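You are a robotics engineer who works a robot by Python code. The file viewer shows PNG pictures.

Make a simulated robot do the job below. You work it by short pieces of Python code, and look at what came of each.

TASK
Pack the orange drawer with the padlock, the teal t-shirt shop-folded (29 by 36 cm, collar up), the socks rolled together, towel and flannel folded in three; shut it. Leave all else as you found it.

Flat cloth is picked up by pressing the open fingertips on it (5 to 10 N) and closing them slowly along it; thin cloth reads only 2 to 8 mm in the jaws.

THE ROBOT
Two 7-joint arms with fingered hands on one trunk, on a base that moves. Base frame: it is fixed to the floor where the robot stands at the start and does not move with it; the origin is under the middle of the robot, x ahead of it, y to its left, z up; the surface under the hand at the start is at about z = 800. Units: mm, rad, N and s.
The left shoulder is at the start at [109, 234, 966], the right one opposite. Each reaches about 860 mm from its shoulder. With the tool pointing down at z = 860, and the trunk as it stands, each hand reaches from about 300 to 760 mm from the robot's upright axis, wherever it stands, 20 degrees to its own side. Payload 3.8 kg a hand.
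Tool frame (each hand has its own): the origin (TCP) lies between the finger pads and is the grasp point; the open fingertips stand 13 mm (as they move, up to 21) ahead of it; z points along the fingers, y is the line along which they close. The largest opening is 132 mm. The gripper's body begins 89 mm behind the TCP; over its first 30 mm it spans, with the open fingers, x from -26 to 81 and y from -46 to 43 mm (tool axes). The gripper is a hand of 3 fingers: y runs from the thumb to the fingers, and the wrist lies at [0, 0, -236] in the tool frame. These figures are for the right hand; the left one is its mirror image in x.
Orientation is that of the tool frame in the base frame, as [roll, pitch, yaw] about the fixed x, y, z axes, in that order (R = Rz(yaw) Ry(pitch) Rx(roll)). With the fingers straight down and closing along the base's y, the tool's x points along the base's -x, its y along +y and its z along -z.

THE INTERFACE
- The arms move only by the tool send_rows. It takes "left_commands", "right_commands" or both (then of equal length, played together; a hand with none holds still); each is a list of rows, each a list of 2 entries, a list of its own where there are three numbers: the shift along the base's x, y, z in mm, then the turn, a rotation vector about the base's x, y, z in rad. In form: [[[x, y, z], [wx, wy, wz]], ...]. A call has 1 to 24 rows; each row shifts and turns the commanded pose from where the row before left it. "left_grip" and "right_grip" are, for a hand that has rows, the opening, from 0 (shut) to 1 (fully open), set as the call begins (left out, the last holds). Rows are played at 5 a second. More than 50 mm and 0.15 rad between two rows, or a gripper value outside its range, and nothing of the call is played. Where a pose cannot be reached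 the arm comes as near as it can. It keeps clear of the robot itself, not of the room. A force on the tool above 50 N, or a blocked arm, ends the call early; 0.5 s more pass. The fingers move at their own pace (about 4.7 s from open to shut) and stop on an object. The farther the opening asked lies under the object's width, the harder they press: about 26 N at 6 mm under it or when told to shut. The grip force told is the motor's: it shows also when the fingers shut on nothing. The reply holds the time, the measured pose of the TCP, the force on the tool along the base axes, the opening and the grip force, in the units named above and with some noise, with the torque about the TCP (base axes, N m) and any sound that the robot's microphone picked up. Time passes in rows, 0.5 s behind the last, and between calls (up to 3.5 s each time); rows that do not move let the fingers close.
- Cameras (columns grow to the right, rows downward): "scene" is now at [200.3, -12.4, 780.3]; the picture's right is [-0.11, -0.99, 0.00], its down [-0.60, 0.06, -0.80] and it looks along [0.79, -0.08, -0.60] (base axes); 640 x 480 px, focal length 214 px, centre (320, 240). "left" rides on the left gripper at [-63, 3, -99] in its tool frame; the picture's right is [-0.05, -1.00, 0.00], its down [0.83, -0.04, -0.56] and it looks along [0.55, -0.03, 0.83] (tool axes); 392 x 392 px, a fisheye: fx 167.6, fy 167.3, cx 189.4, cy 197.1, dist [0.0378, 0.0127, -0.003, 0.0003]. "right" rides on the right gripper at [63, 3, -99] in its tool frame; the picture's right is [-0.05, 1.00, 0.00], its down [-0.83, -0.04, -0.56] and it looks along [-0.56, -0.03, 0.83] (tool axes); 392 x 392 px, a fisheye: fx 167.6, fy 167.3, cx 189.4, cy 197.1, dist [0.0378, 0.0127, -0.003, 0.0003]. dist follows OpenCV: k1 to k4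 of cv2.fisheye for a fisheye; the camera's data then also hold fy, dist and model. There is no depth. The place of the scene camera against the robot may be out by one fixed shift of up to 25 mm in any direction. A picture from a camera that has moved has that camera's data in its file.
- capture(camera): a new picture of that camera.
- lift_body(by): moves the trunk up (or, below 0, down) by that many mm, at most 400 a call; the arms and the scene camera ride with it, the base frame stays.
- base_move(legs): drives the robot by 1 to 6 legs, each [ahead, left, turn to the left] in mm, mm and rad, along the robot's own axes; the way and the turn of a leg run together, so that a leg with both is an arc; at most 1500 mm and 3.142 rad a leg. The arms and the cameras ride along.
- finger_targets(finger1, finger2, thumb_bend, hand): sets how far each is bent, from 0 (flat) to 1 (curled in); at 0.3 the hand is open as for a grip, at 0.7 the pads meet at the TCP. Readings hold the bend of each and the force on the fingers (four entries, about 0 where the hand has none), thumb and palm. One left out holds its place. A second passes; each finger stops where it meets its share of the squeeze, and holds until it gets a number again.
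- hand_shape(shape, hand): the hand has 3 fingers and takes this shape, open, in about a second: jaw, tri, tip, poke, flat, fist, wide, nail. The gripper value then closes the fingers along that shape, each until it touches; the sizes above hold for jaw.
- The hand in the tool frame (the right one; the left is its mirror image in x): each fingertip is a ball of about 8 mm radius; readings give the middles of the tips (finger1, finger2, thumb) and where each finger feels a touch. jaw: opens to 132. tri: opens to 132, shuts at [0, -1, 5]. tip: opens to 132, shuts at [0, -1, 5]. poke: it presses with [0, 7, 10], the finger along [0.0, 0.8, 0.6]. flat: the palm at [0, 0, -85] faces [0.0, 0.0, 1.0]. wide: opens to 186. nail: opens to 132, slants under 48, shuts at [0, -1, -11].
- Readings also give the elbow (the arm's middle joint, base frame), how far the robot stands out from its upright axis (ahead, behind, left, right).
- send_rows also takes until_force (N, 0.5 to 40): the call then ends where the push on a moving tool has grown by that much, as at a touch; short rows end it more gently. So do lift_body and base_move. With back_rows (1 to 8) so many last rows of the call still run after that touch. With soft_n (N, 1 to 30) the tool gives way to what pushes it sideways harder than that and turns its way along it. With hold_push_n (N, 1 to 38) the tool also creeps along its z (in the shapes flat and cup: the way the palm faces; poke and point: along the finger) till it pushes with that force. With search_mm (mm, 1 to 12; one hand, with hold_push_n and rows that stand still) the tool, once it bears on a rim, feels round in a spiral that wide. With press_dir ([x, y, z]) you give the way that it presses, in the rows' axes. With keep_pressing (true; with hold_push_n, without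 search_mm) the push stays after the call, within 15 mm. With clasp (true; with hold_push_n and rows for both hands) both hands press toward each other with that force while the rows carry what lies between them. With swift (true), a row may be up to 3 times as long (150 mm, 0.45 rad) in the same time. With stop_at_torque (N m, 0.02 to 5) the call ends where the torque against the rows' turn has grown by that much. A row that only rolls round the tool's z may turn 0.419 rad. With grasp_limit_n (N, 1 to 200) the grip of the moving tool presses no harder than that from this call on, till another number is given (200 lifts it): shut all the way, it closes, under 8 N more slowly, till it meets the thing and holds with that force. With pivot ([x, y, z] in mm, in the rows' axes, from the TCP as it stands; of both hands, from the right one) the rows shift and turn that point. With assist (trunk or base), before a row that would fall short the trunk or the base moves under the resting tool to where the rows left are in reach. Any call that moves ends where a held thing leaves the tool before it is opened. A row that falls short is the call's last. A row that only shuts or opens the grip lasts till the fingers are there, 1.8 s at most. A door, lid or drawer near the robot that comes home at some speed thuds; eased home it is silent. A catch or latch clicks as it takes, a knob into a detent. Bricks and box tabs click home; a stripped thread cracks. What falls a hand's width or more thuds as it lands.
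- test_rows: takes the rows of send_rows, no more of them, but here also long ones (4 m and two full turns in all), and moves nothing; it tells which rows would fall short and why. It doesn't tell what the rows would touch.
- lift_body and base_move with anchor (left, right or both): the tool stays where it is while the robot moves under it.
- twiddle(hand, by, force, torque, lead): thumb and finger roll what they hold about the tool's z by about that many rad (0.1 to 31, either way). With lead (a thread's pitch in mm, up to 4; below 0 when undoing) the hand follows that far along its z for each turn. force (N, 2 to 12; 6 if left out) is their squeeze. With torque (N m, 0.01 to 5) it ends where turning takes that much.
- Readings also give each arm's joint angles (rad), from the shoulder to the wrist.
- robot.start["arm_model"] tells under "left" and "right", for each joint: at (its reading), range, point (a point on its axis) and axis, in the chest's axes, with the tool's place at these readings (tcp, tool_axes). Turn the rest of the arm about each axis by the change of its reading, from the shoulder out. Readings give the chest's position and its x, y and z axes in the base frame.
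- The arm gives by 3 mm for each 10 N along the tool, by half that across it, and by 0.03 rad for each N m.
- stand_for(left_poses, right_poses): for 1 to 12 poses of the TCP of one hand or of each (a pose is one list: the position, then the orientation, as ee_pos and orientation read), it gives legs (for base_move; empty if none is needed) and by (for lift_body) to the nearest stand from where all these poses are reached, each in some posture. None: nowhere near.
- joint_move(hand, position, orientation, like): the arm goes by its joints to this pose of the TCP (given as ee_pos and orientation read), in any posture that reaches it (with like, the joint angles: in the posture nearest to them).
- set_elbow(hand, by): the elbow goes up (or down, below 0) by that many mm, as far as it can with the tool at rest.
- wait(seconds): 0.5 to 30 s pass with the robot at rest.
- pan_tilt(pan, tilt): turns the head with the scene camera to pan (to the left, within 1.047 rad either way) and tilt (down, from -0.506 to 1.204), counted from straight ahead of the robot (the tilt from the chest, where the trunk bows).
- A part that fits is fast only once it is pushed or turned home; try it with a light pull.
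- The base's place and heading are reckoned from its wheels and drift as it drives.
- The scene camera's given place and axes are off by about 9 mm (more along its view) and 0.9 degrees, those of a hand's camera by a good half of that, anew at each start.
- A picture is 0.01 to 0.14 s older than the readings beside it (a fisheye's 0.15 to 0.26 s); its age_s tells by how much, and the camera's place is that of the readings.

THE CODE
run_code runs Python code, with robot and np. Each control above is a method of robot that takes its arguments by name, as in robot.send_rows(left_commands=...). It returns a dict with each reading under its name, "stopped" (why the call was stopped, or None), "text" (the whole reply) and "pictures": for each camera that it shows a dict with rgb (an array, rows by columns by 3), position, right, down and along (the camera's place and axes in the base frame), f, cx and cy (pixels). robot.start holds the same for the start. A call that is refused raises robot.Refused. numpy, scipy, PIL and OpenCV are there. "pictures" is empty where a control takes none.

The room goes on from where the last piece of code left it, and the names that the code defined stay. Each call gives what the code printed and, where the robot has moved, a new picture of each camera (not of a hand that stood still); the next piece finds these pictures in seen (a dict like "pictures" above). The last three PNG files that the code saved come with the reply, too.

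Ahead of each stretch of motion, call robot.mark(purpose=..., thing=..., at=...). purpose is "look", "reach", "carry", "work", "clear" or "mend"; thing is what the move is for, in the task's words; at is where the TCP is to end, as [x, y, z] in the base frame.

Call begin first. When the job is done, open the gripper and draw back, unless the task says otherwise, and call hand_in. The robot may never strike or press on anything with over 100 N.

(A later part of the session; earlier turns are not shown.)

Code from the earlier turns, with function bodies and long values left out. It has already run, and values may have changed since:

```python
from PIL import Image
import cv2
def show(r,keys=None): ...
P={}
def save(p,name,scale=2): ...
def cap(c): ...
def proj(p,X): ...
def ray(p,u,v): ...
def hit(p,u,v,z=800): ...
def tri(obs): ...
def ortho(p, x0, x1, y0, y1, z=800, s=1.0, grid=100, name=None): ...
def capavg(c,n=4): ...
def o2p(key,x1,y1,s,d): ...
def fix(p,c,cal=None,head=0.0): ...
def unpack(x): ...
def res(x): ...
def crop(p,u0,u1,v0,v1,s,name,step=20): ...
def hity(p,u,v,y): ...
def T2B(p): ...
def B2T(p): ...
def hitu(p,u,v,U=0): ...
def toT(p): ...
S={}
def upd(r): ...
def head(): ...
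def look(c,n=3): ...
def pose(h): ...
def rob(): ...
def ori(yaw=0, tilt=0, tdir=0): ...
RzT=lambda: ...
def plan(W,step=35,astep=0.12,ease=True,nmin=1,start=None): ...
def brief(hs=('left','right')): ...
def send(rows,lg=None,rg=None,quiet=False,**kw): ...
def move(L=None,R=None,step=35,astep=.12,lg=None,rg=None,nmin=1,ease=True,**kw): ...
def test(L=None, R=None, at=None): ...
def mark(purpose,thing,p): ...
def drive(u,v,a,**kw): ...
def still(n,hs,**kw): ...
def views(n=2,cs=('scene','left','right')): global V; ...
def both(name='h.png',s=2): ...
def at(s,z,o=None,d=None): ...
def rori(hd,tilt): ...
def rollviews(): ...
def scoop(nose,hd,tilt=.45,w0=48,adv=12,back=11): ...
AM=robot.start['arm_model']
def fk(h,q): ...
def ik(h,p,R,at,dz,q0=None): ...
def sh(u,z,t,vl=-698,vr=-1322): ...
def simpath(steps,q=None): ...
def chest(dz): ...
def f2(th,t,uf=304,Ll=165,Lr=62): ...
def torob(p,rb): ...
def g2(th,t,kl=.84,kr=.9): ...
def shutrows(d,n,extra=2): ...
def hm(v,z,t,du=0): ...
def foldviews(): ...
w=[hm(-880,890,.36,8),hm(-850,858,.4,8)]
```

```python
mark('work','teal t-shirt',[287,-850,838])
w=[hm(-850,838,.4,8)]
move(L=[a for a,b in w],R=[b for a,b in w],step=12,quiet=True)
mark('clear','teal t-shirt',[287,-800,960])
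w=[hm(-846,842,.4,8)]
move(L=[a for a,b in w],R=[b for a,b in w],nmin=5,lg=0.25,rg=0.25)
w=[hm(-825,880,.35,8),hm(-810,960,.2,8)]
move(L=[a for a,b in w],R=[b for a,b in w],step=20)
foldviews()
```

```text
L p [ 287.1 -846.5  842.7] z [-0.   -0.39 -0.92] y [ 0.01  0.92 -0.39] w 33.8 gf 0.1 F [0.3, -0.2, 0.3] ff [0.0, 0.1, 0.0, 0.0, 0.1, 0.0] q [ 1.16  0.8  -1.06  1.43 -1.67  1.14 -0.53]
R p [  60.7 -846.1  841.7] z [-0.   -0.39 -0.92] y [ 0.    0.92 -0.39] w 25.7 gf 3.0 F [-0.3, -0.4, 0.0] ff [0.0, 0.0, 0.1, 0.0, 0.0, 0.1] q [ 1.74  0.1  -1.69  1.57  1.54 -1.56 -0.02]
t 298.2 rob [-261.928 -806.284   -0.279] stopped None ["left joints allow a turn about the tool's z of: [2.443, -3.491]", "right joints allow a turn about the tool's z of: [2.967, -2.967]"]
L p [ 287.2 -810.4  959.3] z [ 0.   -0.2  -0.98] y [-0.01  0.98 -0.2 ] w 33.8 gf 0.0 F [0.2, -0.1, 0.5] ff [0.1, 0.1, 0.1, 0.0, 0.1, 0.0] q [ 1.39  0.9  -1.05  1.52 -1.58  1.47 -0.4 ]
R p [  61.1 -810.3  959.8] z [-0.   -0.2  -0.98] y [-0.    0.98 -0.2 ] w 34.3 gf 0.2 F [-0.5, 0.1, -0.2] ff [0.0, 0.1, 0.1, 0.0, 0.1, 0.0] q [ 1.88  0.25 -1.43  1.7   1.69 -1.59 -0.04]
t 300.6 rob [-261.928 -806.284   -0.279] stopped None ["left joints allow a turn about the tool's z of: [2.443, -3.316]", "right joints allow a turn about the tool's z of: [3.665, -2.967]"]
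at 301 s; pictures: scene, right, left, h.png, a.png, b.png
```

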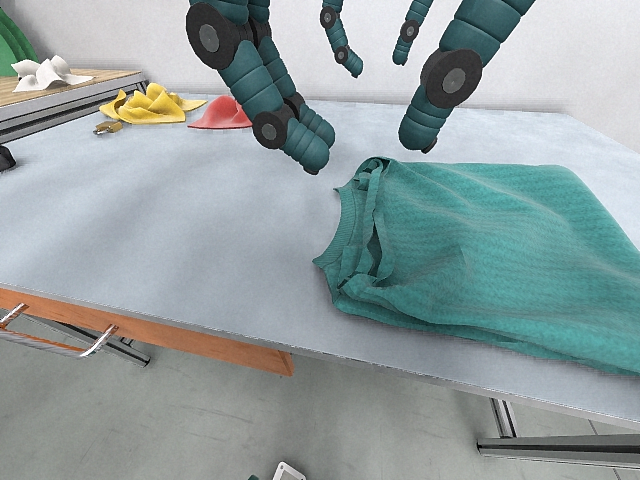

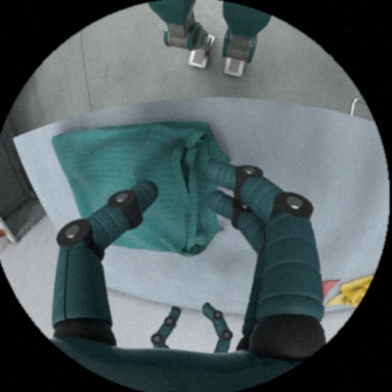

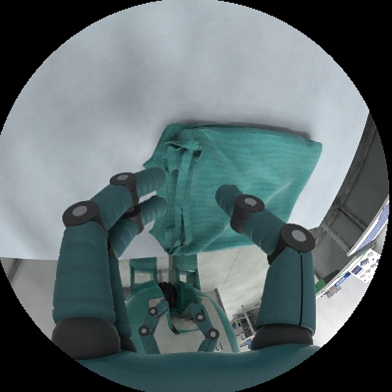

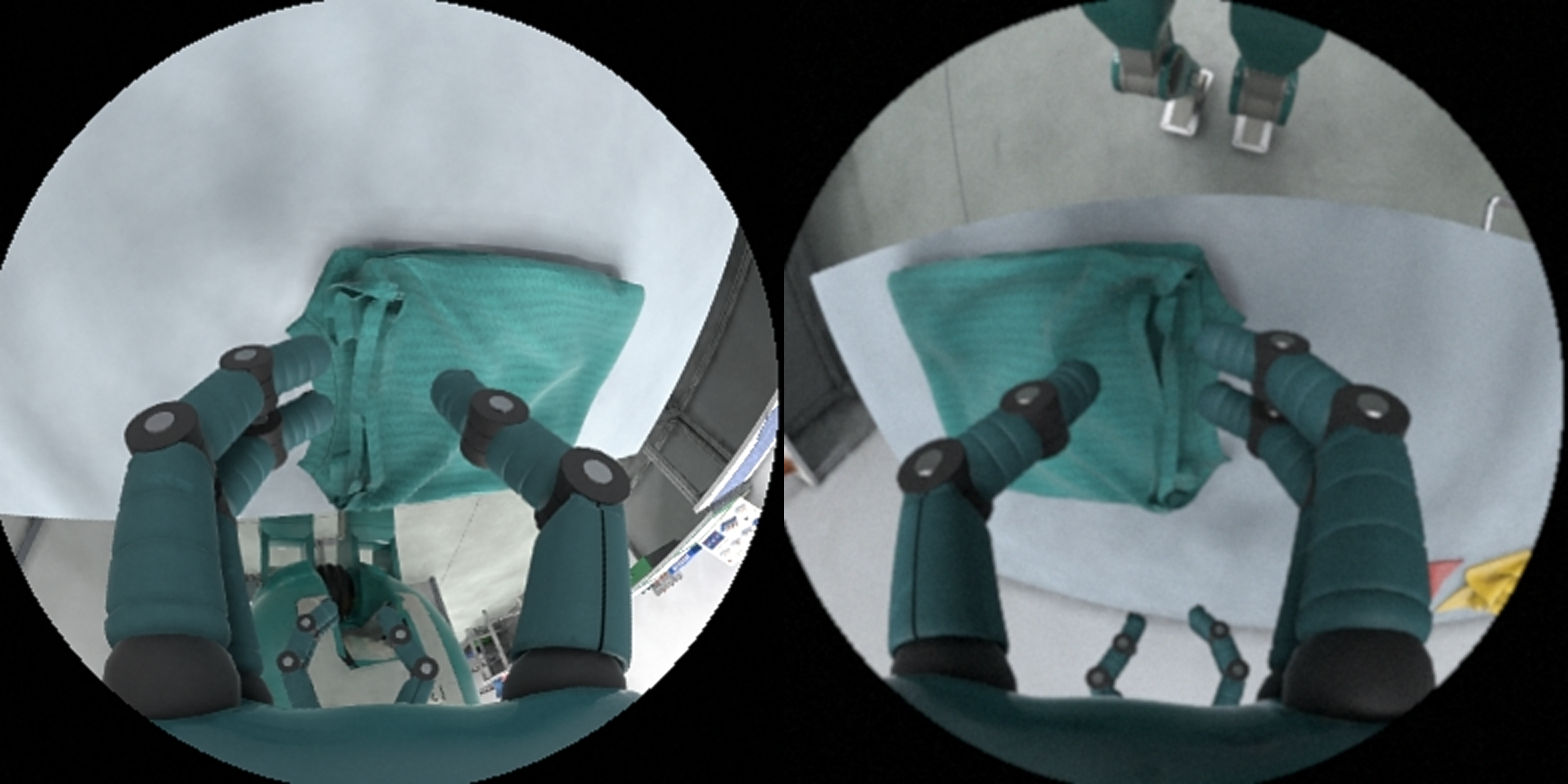

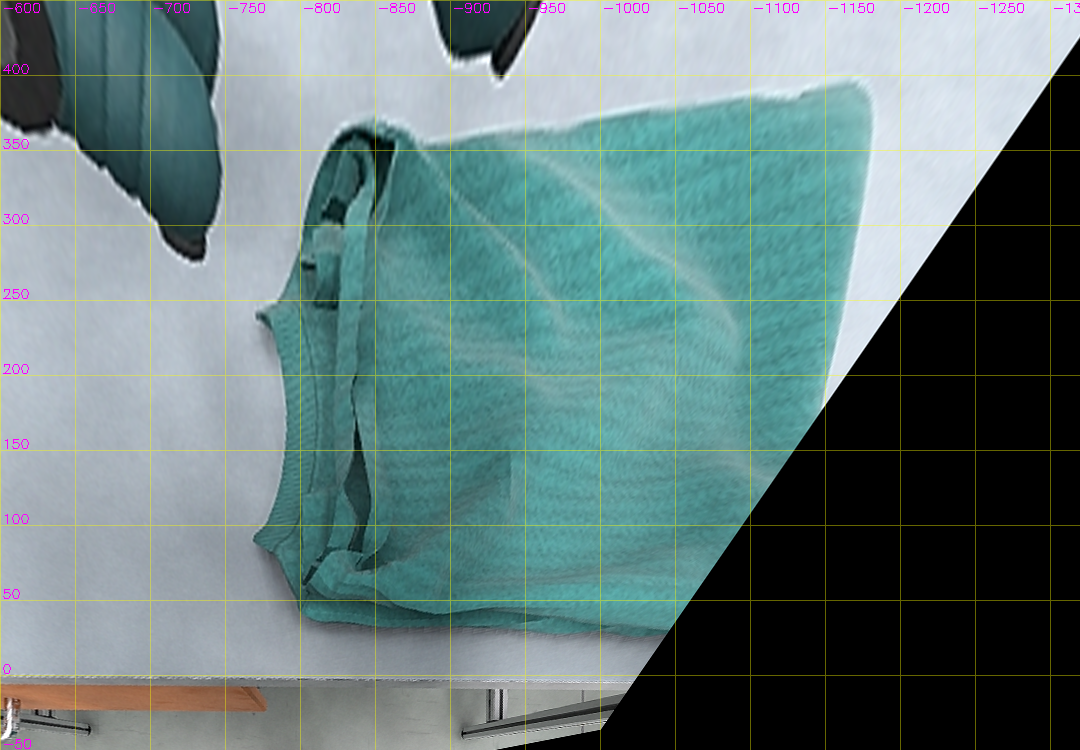

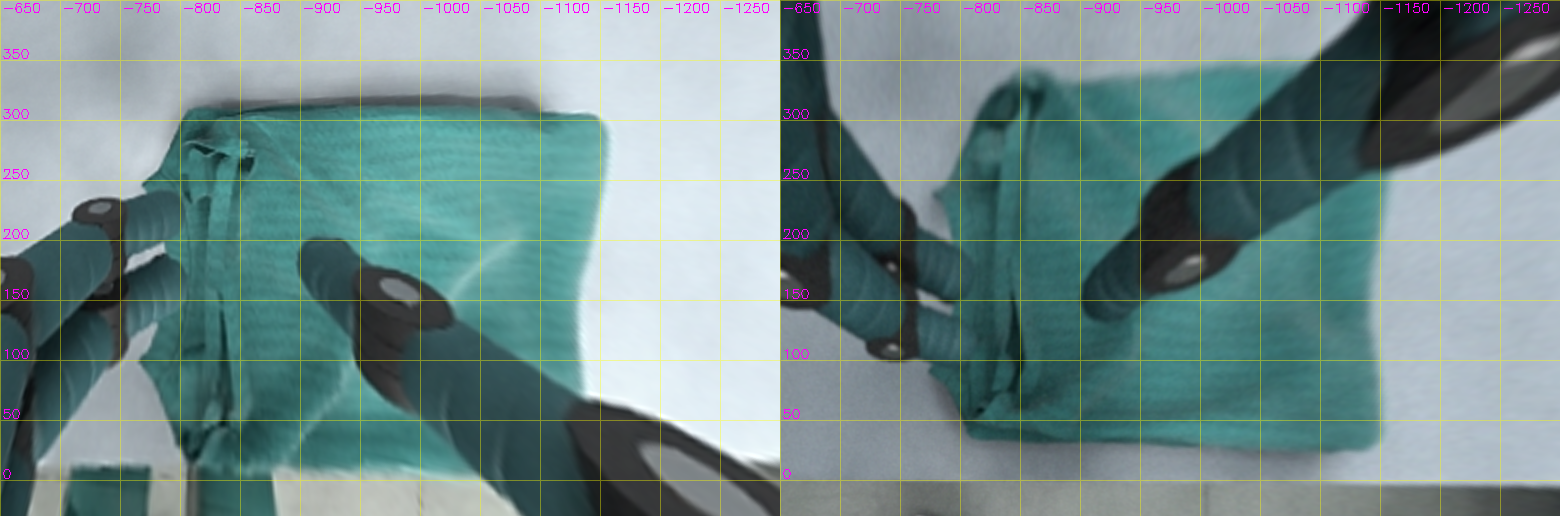

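```python
P['shirt_done']=V
print(S['text'])
print(list(P.keys()))
p=look('scene',6)
crop(p,70,300,60,160,6,'a.png')
```

```text
time: 300.6
left_ee_pos: [510.6, -395.9, 959.3]
left_orientation: [-2.941, 0.0, 3.007]
left_wrist_force: [0.2, -0.1, 0.5]
left_wrist_torque: [0.05, 0.06, 0.01]
left_width: 33.8
left_gripper_force: 0.0
left_shape: jaw
left_bend: [0.6, 0.6, 0.6]
left_finger forces: [0.1, 0.1, 0.1, 0.0, 0.1, 0.0]
left_fingertips: [[-11.5, 25.9, 5.0], [11.8, 24.0, 4.5], [-0.2, -25.4, 4.0]]
left_joint angles: [1.389, 0.902, -1.052, 1.524, -1.581, 1.471, -0.396]
left_elbow: [411.1, -70.1, 1167.9]
right_ee_pos: [286.8, -363.8, 959.8]
right_orientation: [-2.941, -0.002, 3.0]
right_wrist_force: [-0.5, 0.1, -0.2]
right_wrist_torque: [-0.03, -0.08, 0.01]
right_width: 34.3
right_gripper_force: 0.2
right_shape: jaw
right_bend: [0.6, 0.6, 0.6]
right_finger forces: [0.0, 0.1, 0.1, 0.0, 0.1, 0.0]
right_fingertips: [[11.6, 23.7, 5.5], [-12.5, 23.0, 4.8], [0.6, -24.7, 4.7]]
right_joint angles: [1.876, 0.25, -1.431, 1.7, 1.688, -1.587, -0.035]
right_elbow: [212.8, -600.1, 1243.2]
left joints allow a turn about the tool's z of: [2.443, -3.316]
right joints allow a turn about the tool's z of: [3.665, -2.967]
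trunk travel left (down, up): [-480.0, 2.0]
robot x, y, heading: [-32.4, -314.1, -0.421]
stands out: [600.0, 280.0, 480.0, 310.0]
chest position: [-44.8, -307.7, 1181.6]
chest axes: [[0.9047, -0.4044, -0.134], [0.4081, 0.9129, 0.0], [0.1223, -0.0547, 0.991]]
head pan, tilt: [0.449, 0.801]
['s0', 'l0', 'r0', 's1', 's2', 'rs', 'ls', 'ss', 's3', 'l3', 'r3', 'sR', 's4', 'l4', 'r4', 's5', 'l5', 'r5', 's6', 'l6', 'r6', 's7', 'l7', 'r7', 's8', 'l8', 'r8', 'shirt_done']
at 301 s; pictures: a.png
```

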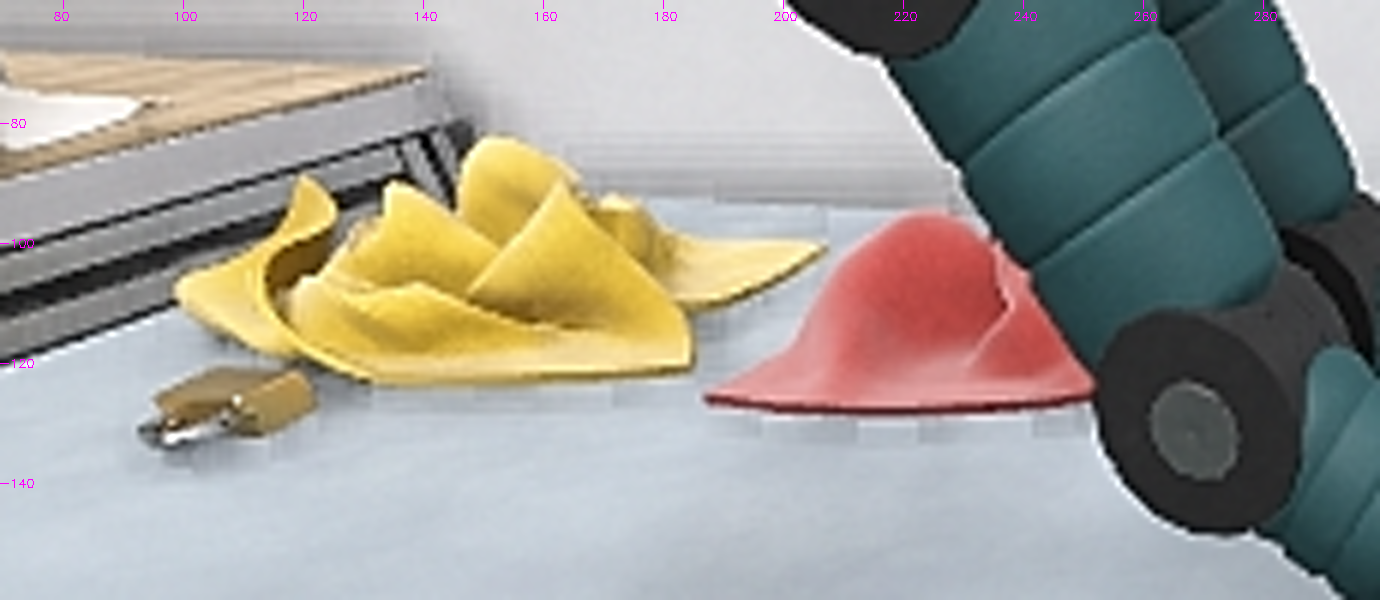

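```python
for k,p in P.items():
    if 'rgb' in p: print(k,p['position'].round(),p['rgb'].shape)
ims=[]
for k in P:
    if 'rgb' in P[k] and k[0] in 'lr':
        im=ortho(P[k],330,780,-650,0,z=805,s=0.7,grid=100);cv2.putText(im,k,(200,300),0,1,(0,0,0),2);ims.append(im)
while len(ims)%4: ims.append(ims[0]*0)
Image.fromarray(np.vstack([np.hstack(ims[i:i+4]) for i in range(0,len(ims),4)])).save('a.png')
```

```text
s0 [ 225.  -12. 1034.] (480, 640, 3)
l0 [ 530.  204. 1135.] (392, 392, 3)
r0 [ 338. -182. 1213.] (392, 392, 3)
s1 [ 194.  -80. 1034.] (480, 640, 3)
s2 [ 205.   66. 1034.] (480, 640, 3)
rs [ 338. -182.  993.] (392, 392, 3)
ls [530. 204. 915.] (392, 392, 3)
ss [200. -12. 780.] (480, 640, 3)
s3 [   5. -260. 1006.] (480, 640, 3)
l3 [ 314.  -47. 1137.] (392, 392, 3)
r3 [ 141. -437. 1208.] (392, 392, 3)
sR [ -16. -342. 1024.] (480, 640, 3)
s4 [   36. -1004.  1012.] (480, 640, 3)
l4 [ 250. -831. 1034.] (392, 392, 3)
r4 [  187. -1425.  1094.] (392, 392, 3)
s5 [   36. -1004.  1012.] (480, 640, 3)
l5 [ 401. -636. 1110.] (392, 392, 3)
r5 [  412. -1238.  1104.] (392, 392, 3)
s6 [  -67. -1003.  1009.] (480, 640, 3)
l6 [ 191. -698. 1119.] (392, 392, 3)
r6 [  202. -1218.  1114.] (392, 392, 3)
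s7 [   37. -1135.  1010.] (480, 640, 3)
l7 [ 356. -894. 1120.] (392, 392, 3)
r7 [  252. -1404.  1114.] (392, 392, 3)
s8 [  -52. -1073.  1010.] (480, 640, 3)
l8 [ 181. -728. 1120.] (392, 392, 3)
r8 [  188. -1159.  1124.] (392, 392, 3)
at 301 s; pictures: a.png
```

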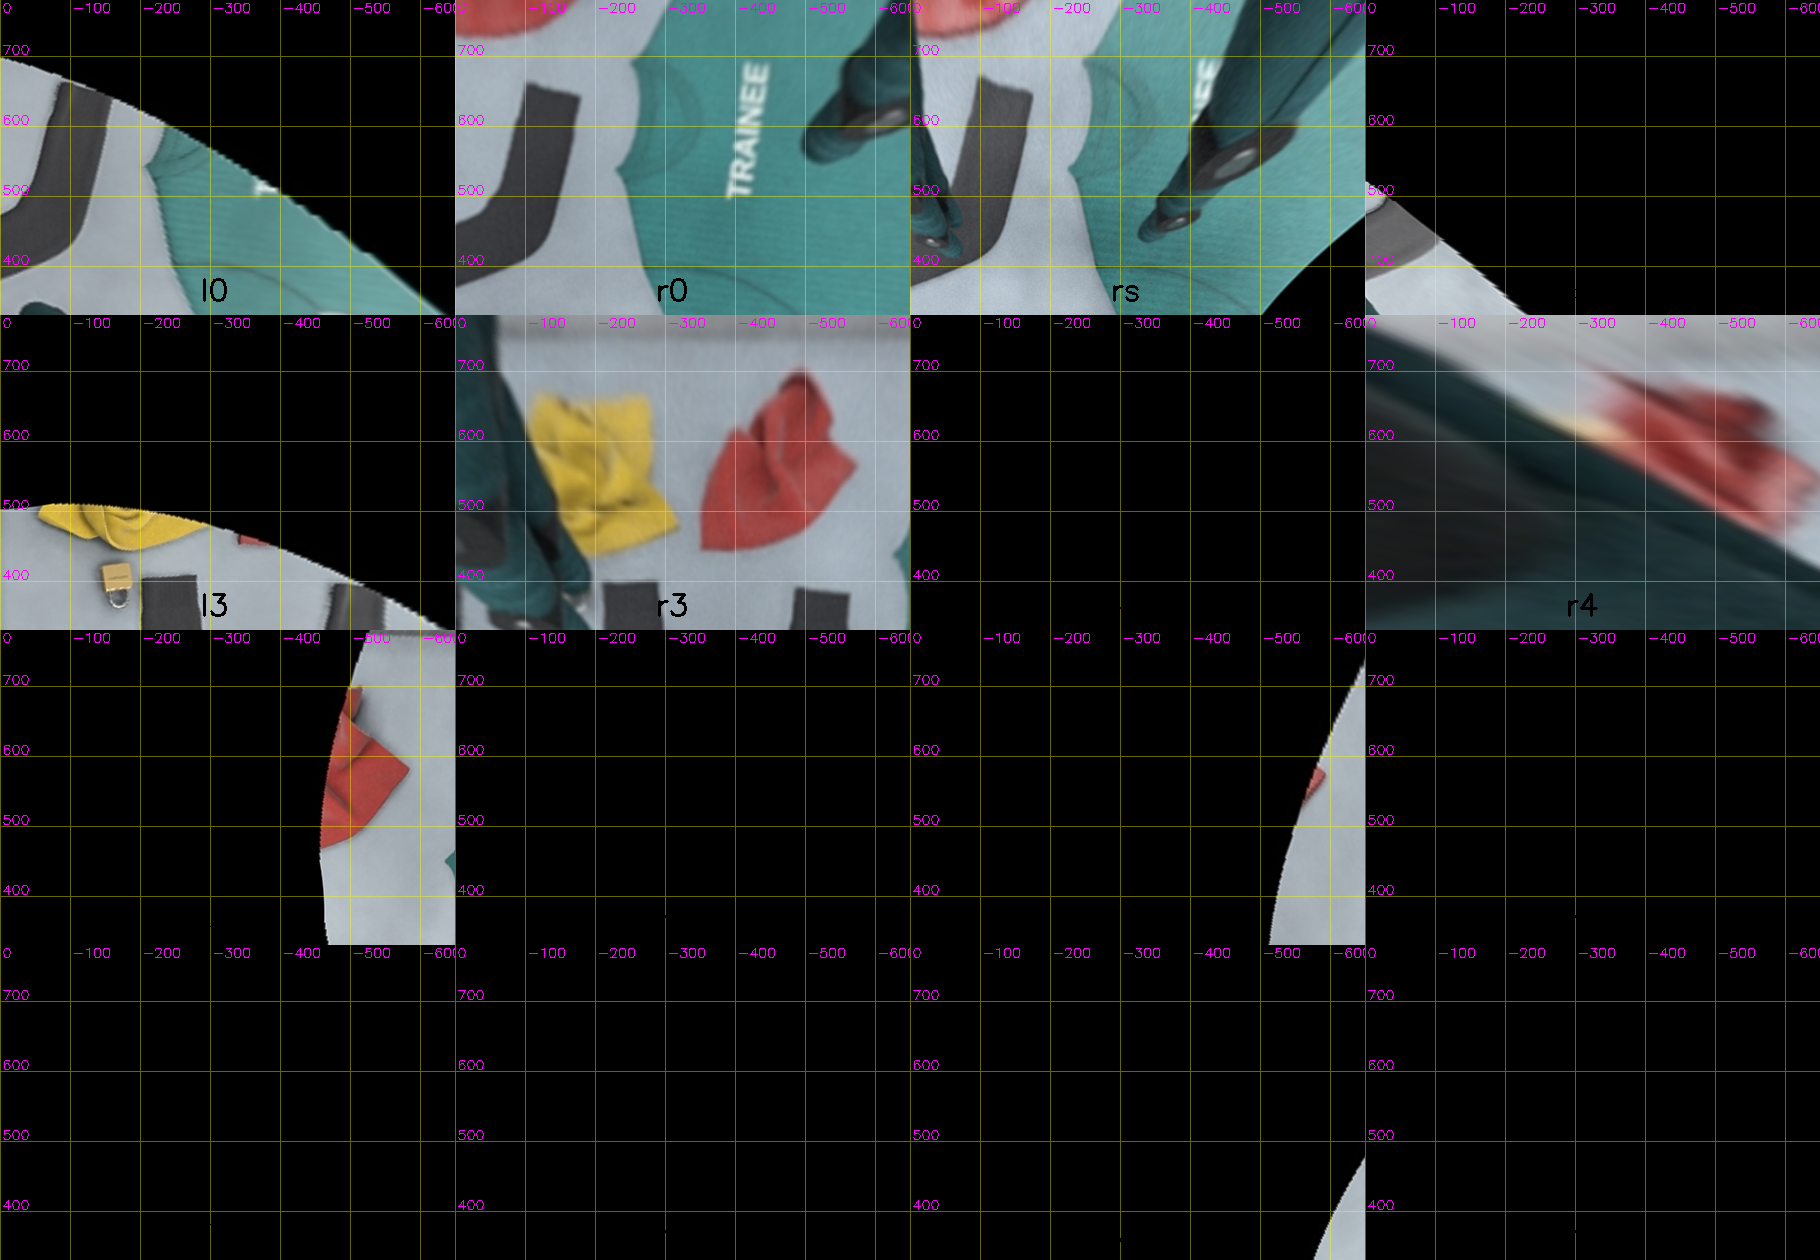

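```python
ortho(P['r3'],380,760,-650,0,z=803,s=2,grid=50,name='a.png')
for k in('s3','sR'):
    u,v,ok=proj(P[k],np.array([[560,-20,830],[560,-640,830]],float));print(u,v)
p=P['s3'];u,v,ok=proj(p,np.array([[500,-20,830],[500,-640,830]],float))
crop(p,int(u[0])-10,int(u[1])+10,int(v.min())-50,int(v.max())+45,5,'b.png')
p=P['sR'];u,v,ok=proj(p,np.array([[500,-20,830],[500,-640,830]],float))
crop(p,max(0,int(u[0])-10),min(640,int(u[1])+10),max(0,int(v.min())-50),int(v.max())+45,5,'c.png')
```

```text
[225.509 481.317] [133.441 134.744]
[-152.741  263.268] [266.144 169.589]
at 301 s; pictures: a.png, b.png, c.png
```

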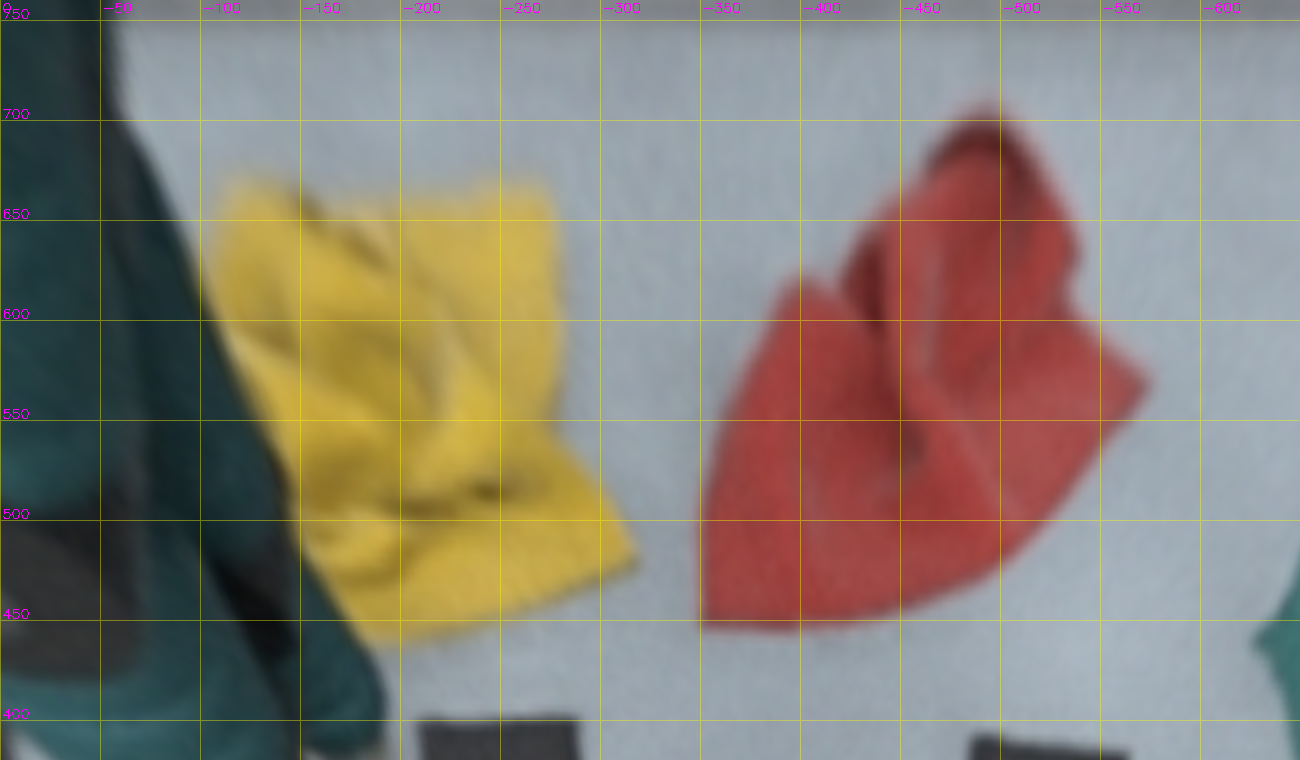

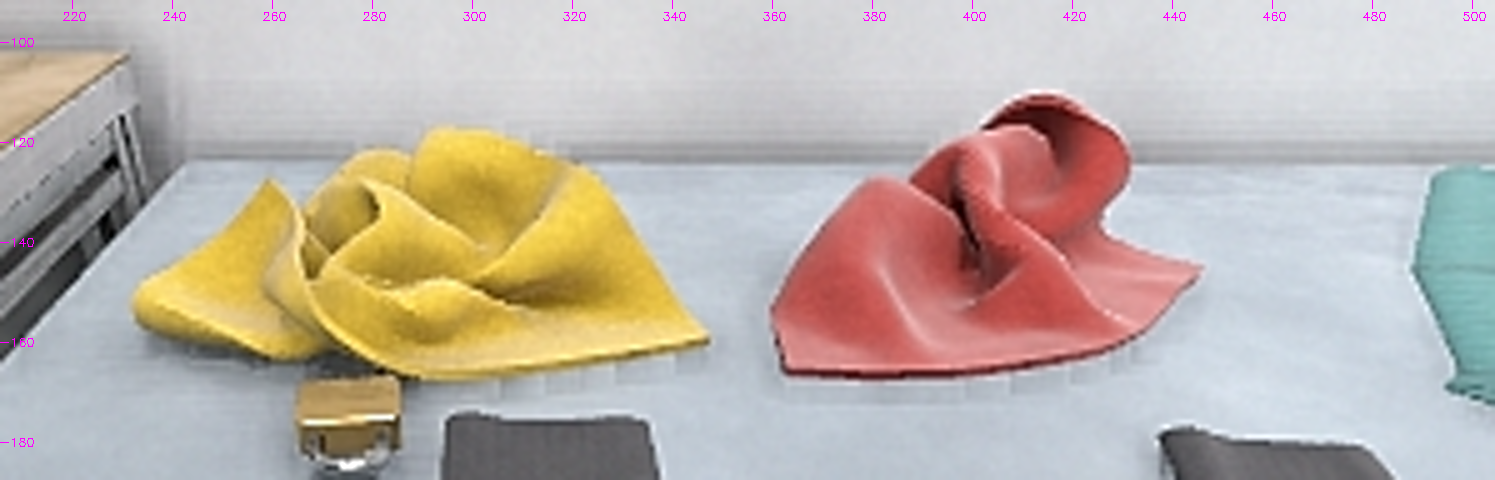

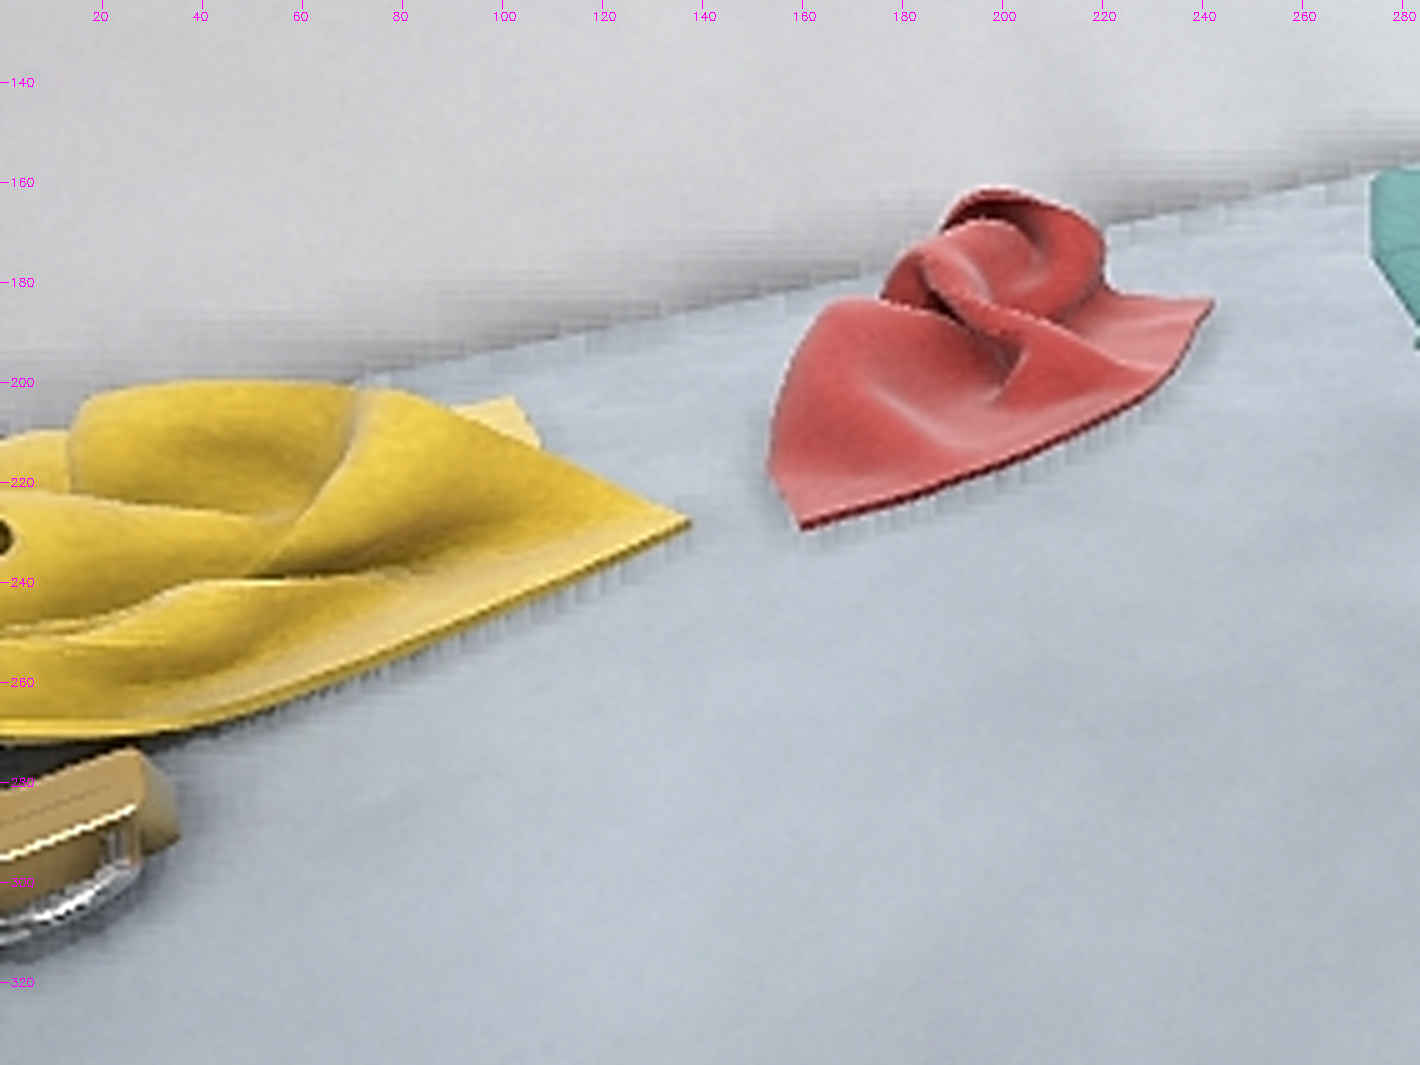

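```python
oL=ori(np.pi/2);oR=ori(np.pi/2)
for at_ in ([-180,-640,0],[-185,-630,-0.1],[-190,-620,-0.2]):
    print(at_)
    test(L=[([400,-400,930],oL),[462,-370,812]],at=at_)
    for dz in(0,-60,-120):
        q,e,er,el=ik('left',[462,-370,812],oL,at_,dz);q2,e2,er2,el=ik('left',[495,-295,812],oL,at_,dz);print(dz,q.round(2),round(e,1),round(er,3),'|',q2.round(2),round(e2,1))
print(AM['left']['range'],AM['right']['range'])
```

```text
[-180, -640, 0]
left hand would fall short: row 2 (row 2: the arm is stretched; short by 12.0 mm and 0.0 rad; the last pose is in reach with the trunk moved by -100.0 mm; with assist the robot looks for a place from which the rows are in reach)
0 [ 1.42  0.46 -1.38  0.3  -1.5   1.29  0.11] 5.6 0.032 | [ 1.41  0.56 -1.49  0.3  -1.37  1.17  0.  ] 23.5
-60 [ 1.53  0.73 -1.12  0.77 -1.72  1.48  0.35] 0.0 0.0 | [ 1.63  0.65 -1.38  0.3  -1.45  1.38 -0.02] 6.6
-120 [ 1.68  0.93 -1.04  1.06 -1.72  1.62  0.49] 0.0 0.0 | [ 1.75  0.87 -1.08  0.65 -1.71  1.58  0.15] 0.0
[-185, -630, -0.1]
every row is in reach
0 [ 1.33  0.61 -1.16  0.47 -1.69  1.36  0.21] 0.0 0.0 | [ 1.37  0.65 -1.46  0.3  -1.37  1.22  0.  ] 14.9
-60 [ 1.45  0.9  -1.09  0.95 -1.71  1.49  0.44] 0.0 0.0 | [ 1.53  0.78 -1.12  0.41 -1.67  1.46  0.04] 0.0
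-120 [ 1.6   1.07 -1.    1.19 -1.69  1.62  0.56] 0.0 0.0 | [ 1.65  1.05 -1.03  0.85 -1.68  1.59  0.26] 0.0
[-190, -620, -0.2]
every row is in reach
0 [ 1.24  0.81 -1.14  0.75 -1.69  1.36  0.36] 0.0 0.0 | [ 1.32  0.74 -1.38  0.3  -1.4   1.27  0.  ] 6.9
-60 [ 1.37  1.05 -1.06  1.09 -1.68  1.47  0.52] 0.0 0.0 | [ 1.41  1.   -1.07  0.71 -1.65  1.46  0.2 ] 0.0
-120 [ 1.52  1.22 -0.97  1.29 -1.65  1.6   0.61] 0.0 0.0 | [ 1.55  1.22 -0.99  1.   -1.64  1.58  0.33] 0.0
[[-1.15192, 2.96706], [-0.40143, 2.56563], [-2.56563, 2.56563], [0.03491, 2.51327], [-2.86234, 2.86234], [-2.00713, 2.00713], [-3.00197, 3.00197]] [[-1.15192, 2.96706], [-0.40143, 2.56563], [-2.56563, 2.56563], [0.03491, 2.51327], [-2.86234, 2.86234], [-2.00713, 2.00713], [-3.00197, 3.00197]]
at 301 s; pictures: scene
```

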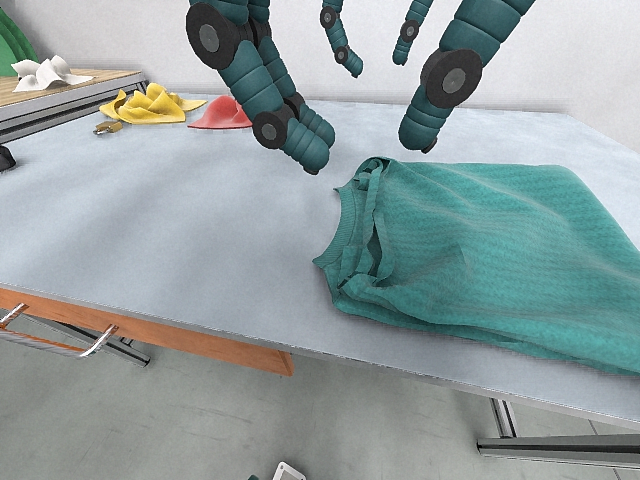

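```python
mark('reach','flannel',[440,-375,900])
drive(-195,-625,-0.06)
upd(robot.pan_tilt(pan=0.25,tilt=0.62))
upd(robot.lift_body(by=-70));brief()
print(S['chest position'],S['chest axes'])
test(L=[([430,-385,900],oL),[462,-370,812]],R=[([300,-690,960],oR),[300,-690,960]])
```

```text
L p [ 342.5 -501.7  959.5] z [ 0.05 -0.2  -0.98] y [-0.22  0.95 -0.2 ] w 33.8 gf 0.1 F [0.2, 0.1, 0.2] ff [0.0, 0.0, 0.0, 0.1, 0.0, 0.1] q [ 1.39  0.9  -1.05  1.52 -1.58  1.47 -0.4 ]
R p [ 122.  -550.9  959.6] z [ 0.04 -0.2  -0.98] y [-0.21  0.96 -0.2 ] w 34.3 gf 0.0 F [-0.1, 0.0, -0.4] ff [0.0, 0.0, 0.0, 0.1, 0.0, 0.0] q [ 1.88  0.25 -1.43  1.7   1.69 -1.59 -0.04]
t 302.8 rob [-190.884 -614.297   -0.062] stopped None []
L p [ 342.3 -503.5  891.5] z [ 0.05 -0.2  -0.98] y [-0.22  0.95 -0.2 ] w 33.8 gf 0.0 F [0.2, -0.3, 0.3] ff [0.0, 0.0, 0.1, 0.0, 0.0, 0.0] q [ 1.5   1.03 -0.88  1.76 -1.63  1.56 -0.26]
R p [ 121.4 -553.1  891.1] z [ 0.04 -0.2  -0.98] y [-0.21  0.96 -0.2 ] w 34.3 gf 0.1 F [-0.2, -0.6, -0.6] ff [0.0, 0.0, 0.0, 0.0, 0.0, 0.0] q [ 1.89  0.22 -1.2   1.82  1.52 -1.89  0.14]
t 305.3 rob [-191.011 -614.821   -0.064] stopped None []
[91.5, -144.1, 1111.7] [[0.9058, -0.1853, -0.381], [0.2005, 0.9797, 0.0002], [0.3732, -0.0765, 0.9246]]
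every row is in reach
at 305 s; pictures: scene, right, left
```

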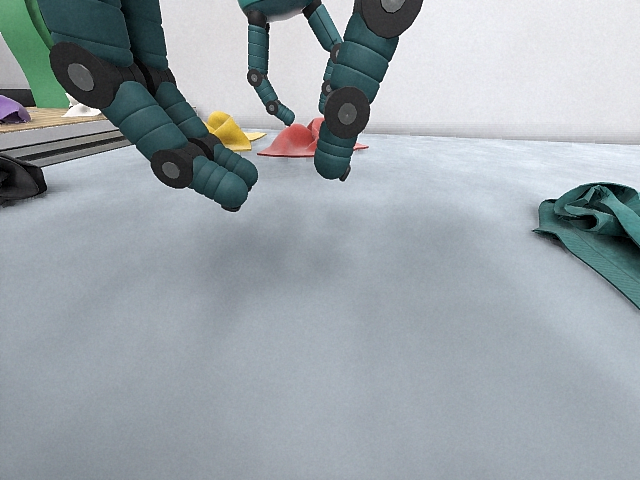

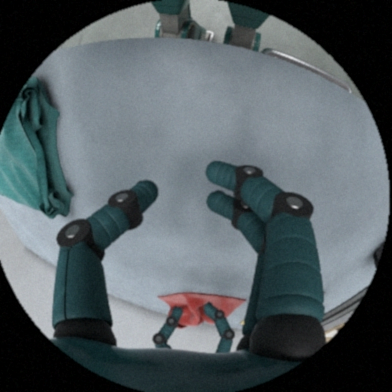

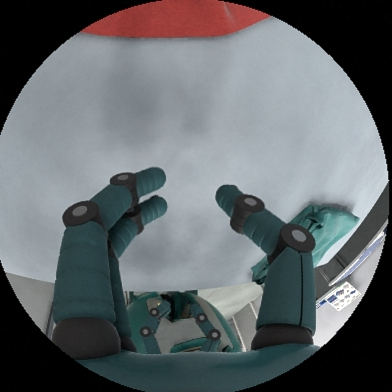

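```python
move(L=[([445,-375,915],oL)],R=[([300,-670,950],oR)],lg=40/132,rg=40/132)
views(3);both()
ims=[ortho(V[c],300,760,-700,-200,z=802,s=1.6,grid=50) for c in('left','right')]
Image.fromarray(np.hstack(ims)).save('b.png')
```

```text
L p [ 445.  -374.3  912.6] z [ 0.  0. -1.] y [-1.  0. -0.] w 39.8 gf 0.0 F [0.1, -0.2, 0.6] ff [0.0, 0.0, 0.0, 0.0, 0.0, 0.0] q [ 1.66  0.99 -0.94  1.17 -1.71  1.74  0.58]
R p [ 299.9 -669.   948.6] z [ 0.  0. -1.] y [-1. -0. -0.] w 41.6 gf 0.1 F [-0.5, -0.2, -0.1] ff [0.0, 0.0, 0.0, 0.1, 0.0, 0.0] q [ 1.94  0.72 -1.18  1.6   1.65 -1.69 -1.89]
t 309.0 rob [-191.011 -614.821   -0.064] stopped None ["left joints allow a turn about the tool's z of: [3.491, -2.443]", "right joints allow a turn about the tool's z of: [4.887, -1.047]"]
at 309 s; pictures: scene, right, left, h.png, b.png
```

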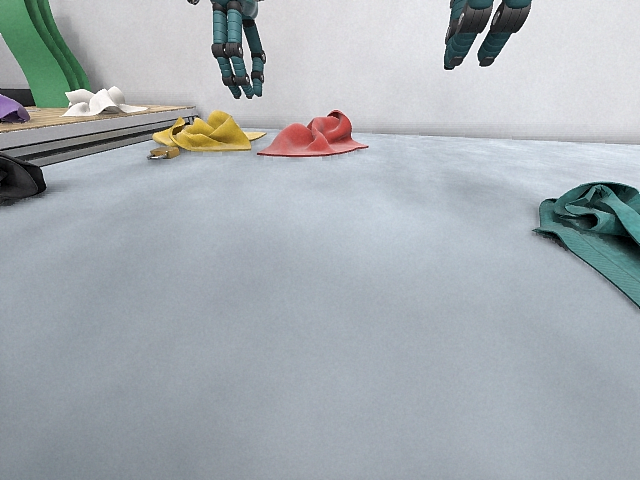

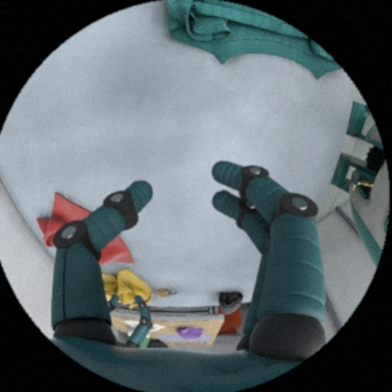

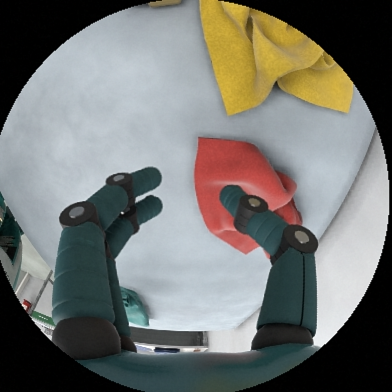

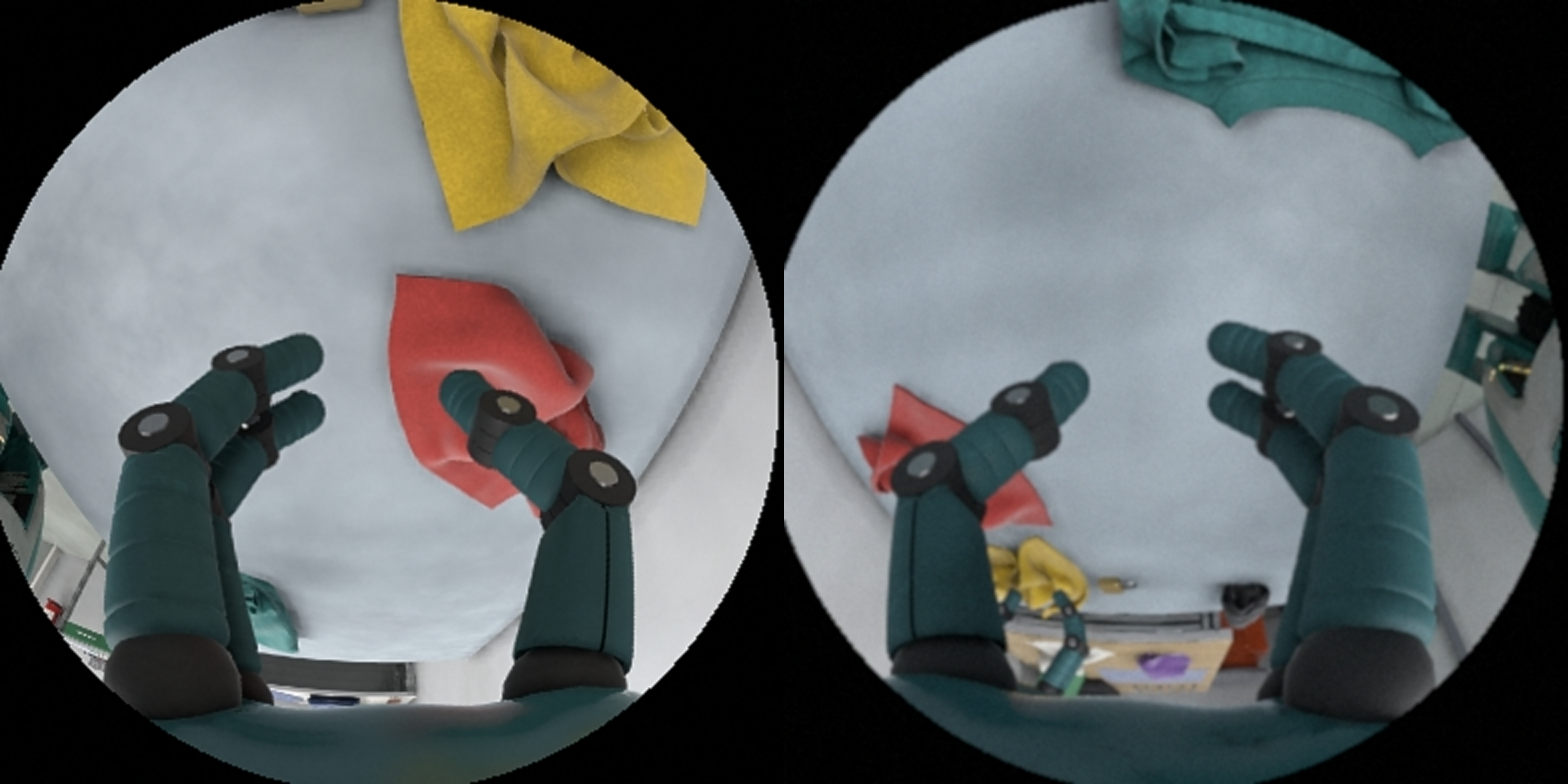

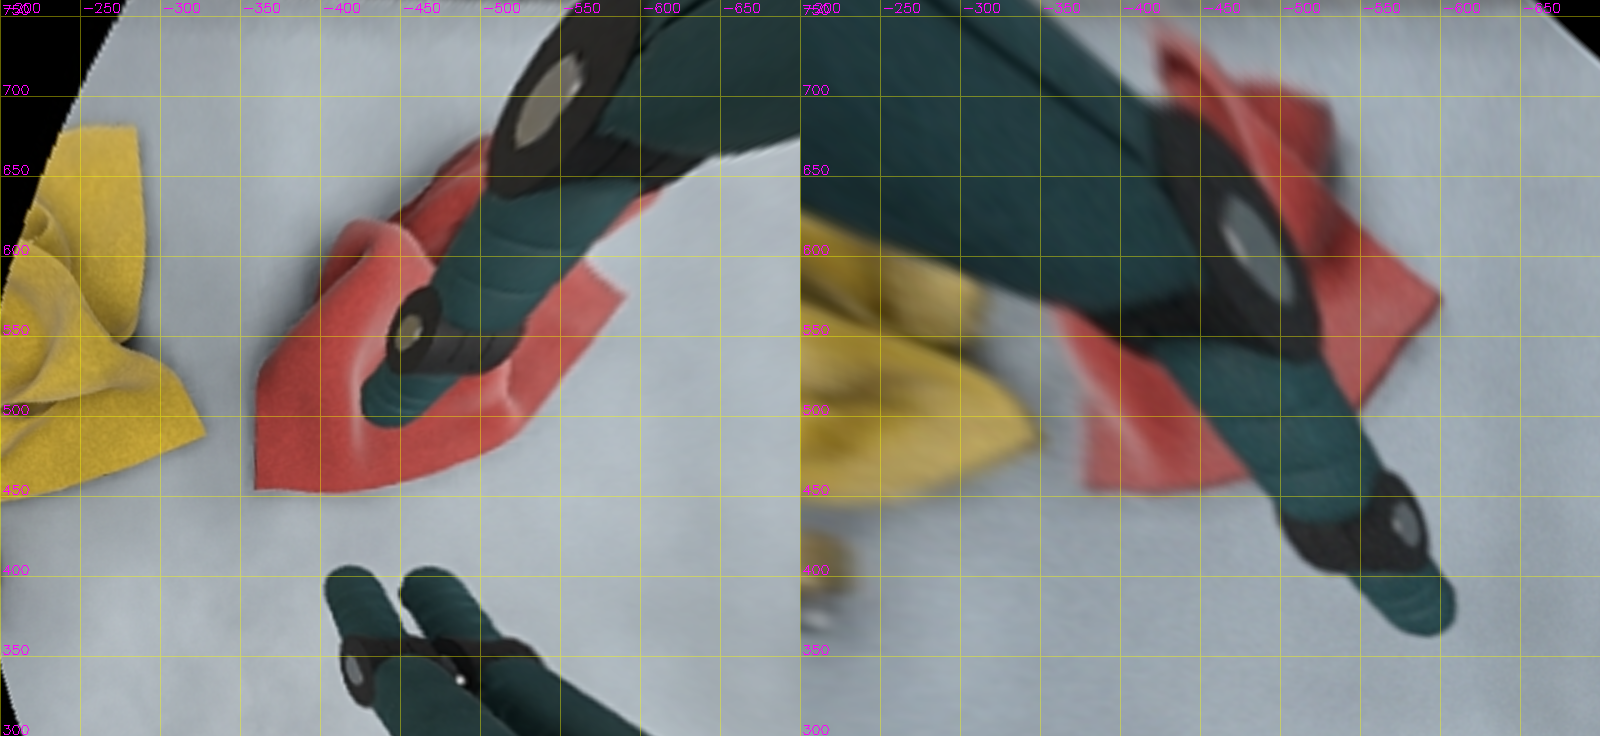

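```python
mark('reach','flannel',[473,-379,812])
move(L=[[472,-379,850],[473,-379,821]],lg=36/132,step=25,quiet=True)
still(6,['left'],hold_push_n=7)
still(9,['left'],hold_push_n=7,lg=0)
mark('carry','flannel',[440,-375,845])
move(L=[[468,-379,832],[440,-377,845]],step=12)
views(2);both()
```

```text
L p [ 473.8 -379.5  810.9] z [ 0. -0. -1.] y [-1.  0. -0.] w 36.1 gf 0.1 F [0.2, 0.5, 6.3] ff [0.0, 0.0, 0.1, 0.0, 0.0, 0.1] q [ 1.58  0.84 -1.    0.93 -1.79  1.55  0.46]
t 312.1 rob [-191.011 -614.821   -0.064] stopped None ["left joints allow a turn about the tool's z of: [3.491, -2.618]"]
L p [ 473.5 -379.6  810.8] z [ 0.   -0.01 -1.  ] y [-1.  0. -0.] w 2.6 gf 25.2 F [1.6, -0.9, 7.1] ff [0.0, 0.0, 0.1, 0.0, 0.0, 0.0] q [ 1.58  0.84 -1.    0.93 -1.79  1.55  0.46]
t 315.9 rob [-191.011 -614.821   -0.064] stopped None ["left joints allow a turn about the tool's z of: [3.491, -2.618]"]
L p [ 439.4 -375.8  841.9] z [-0.   -0.01 -1.  ] y [-1.  0.  0.] w 2.3 gf 26.2 F [0.4, -0.3, 0.4] ff [0.0, 0.0, 0.0, 0.0, 0.0, 0.0] q [ 1.54  0.97 -0.97  1.2  -1.74  1.62  0.59]
t 317.7 rob [-191.011 -614.821   -0.064] stopped None ["left joints allow a turn about the tool's z of: [3.491, -2.443]"]
at 318 s; pictures: scene, left, h.png
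```

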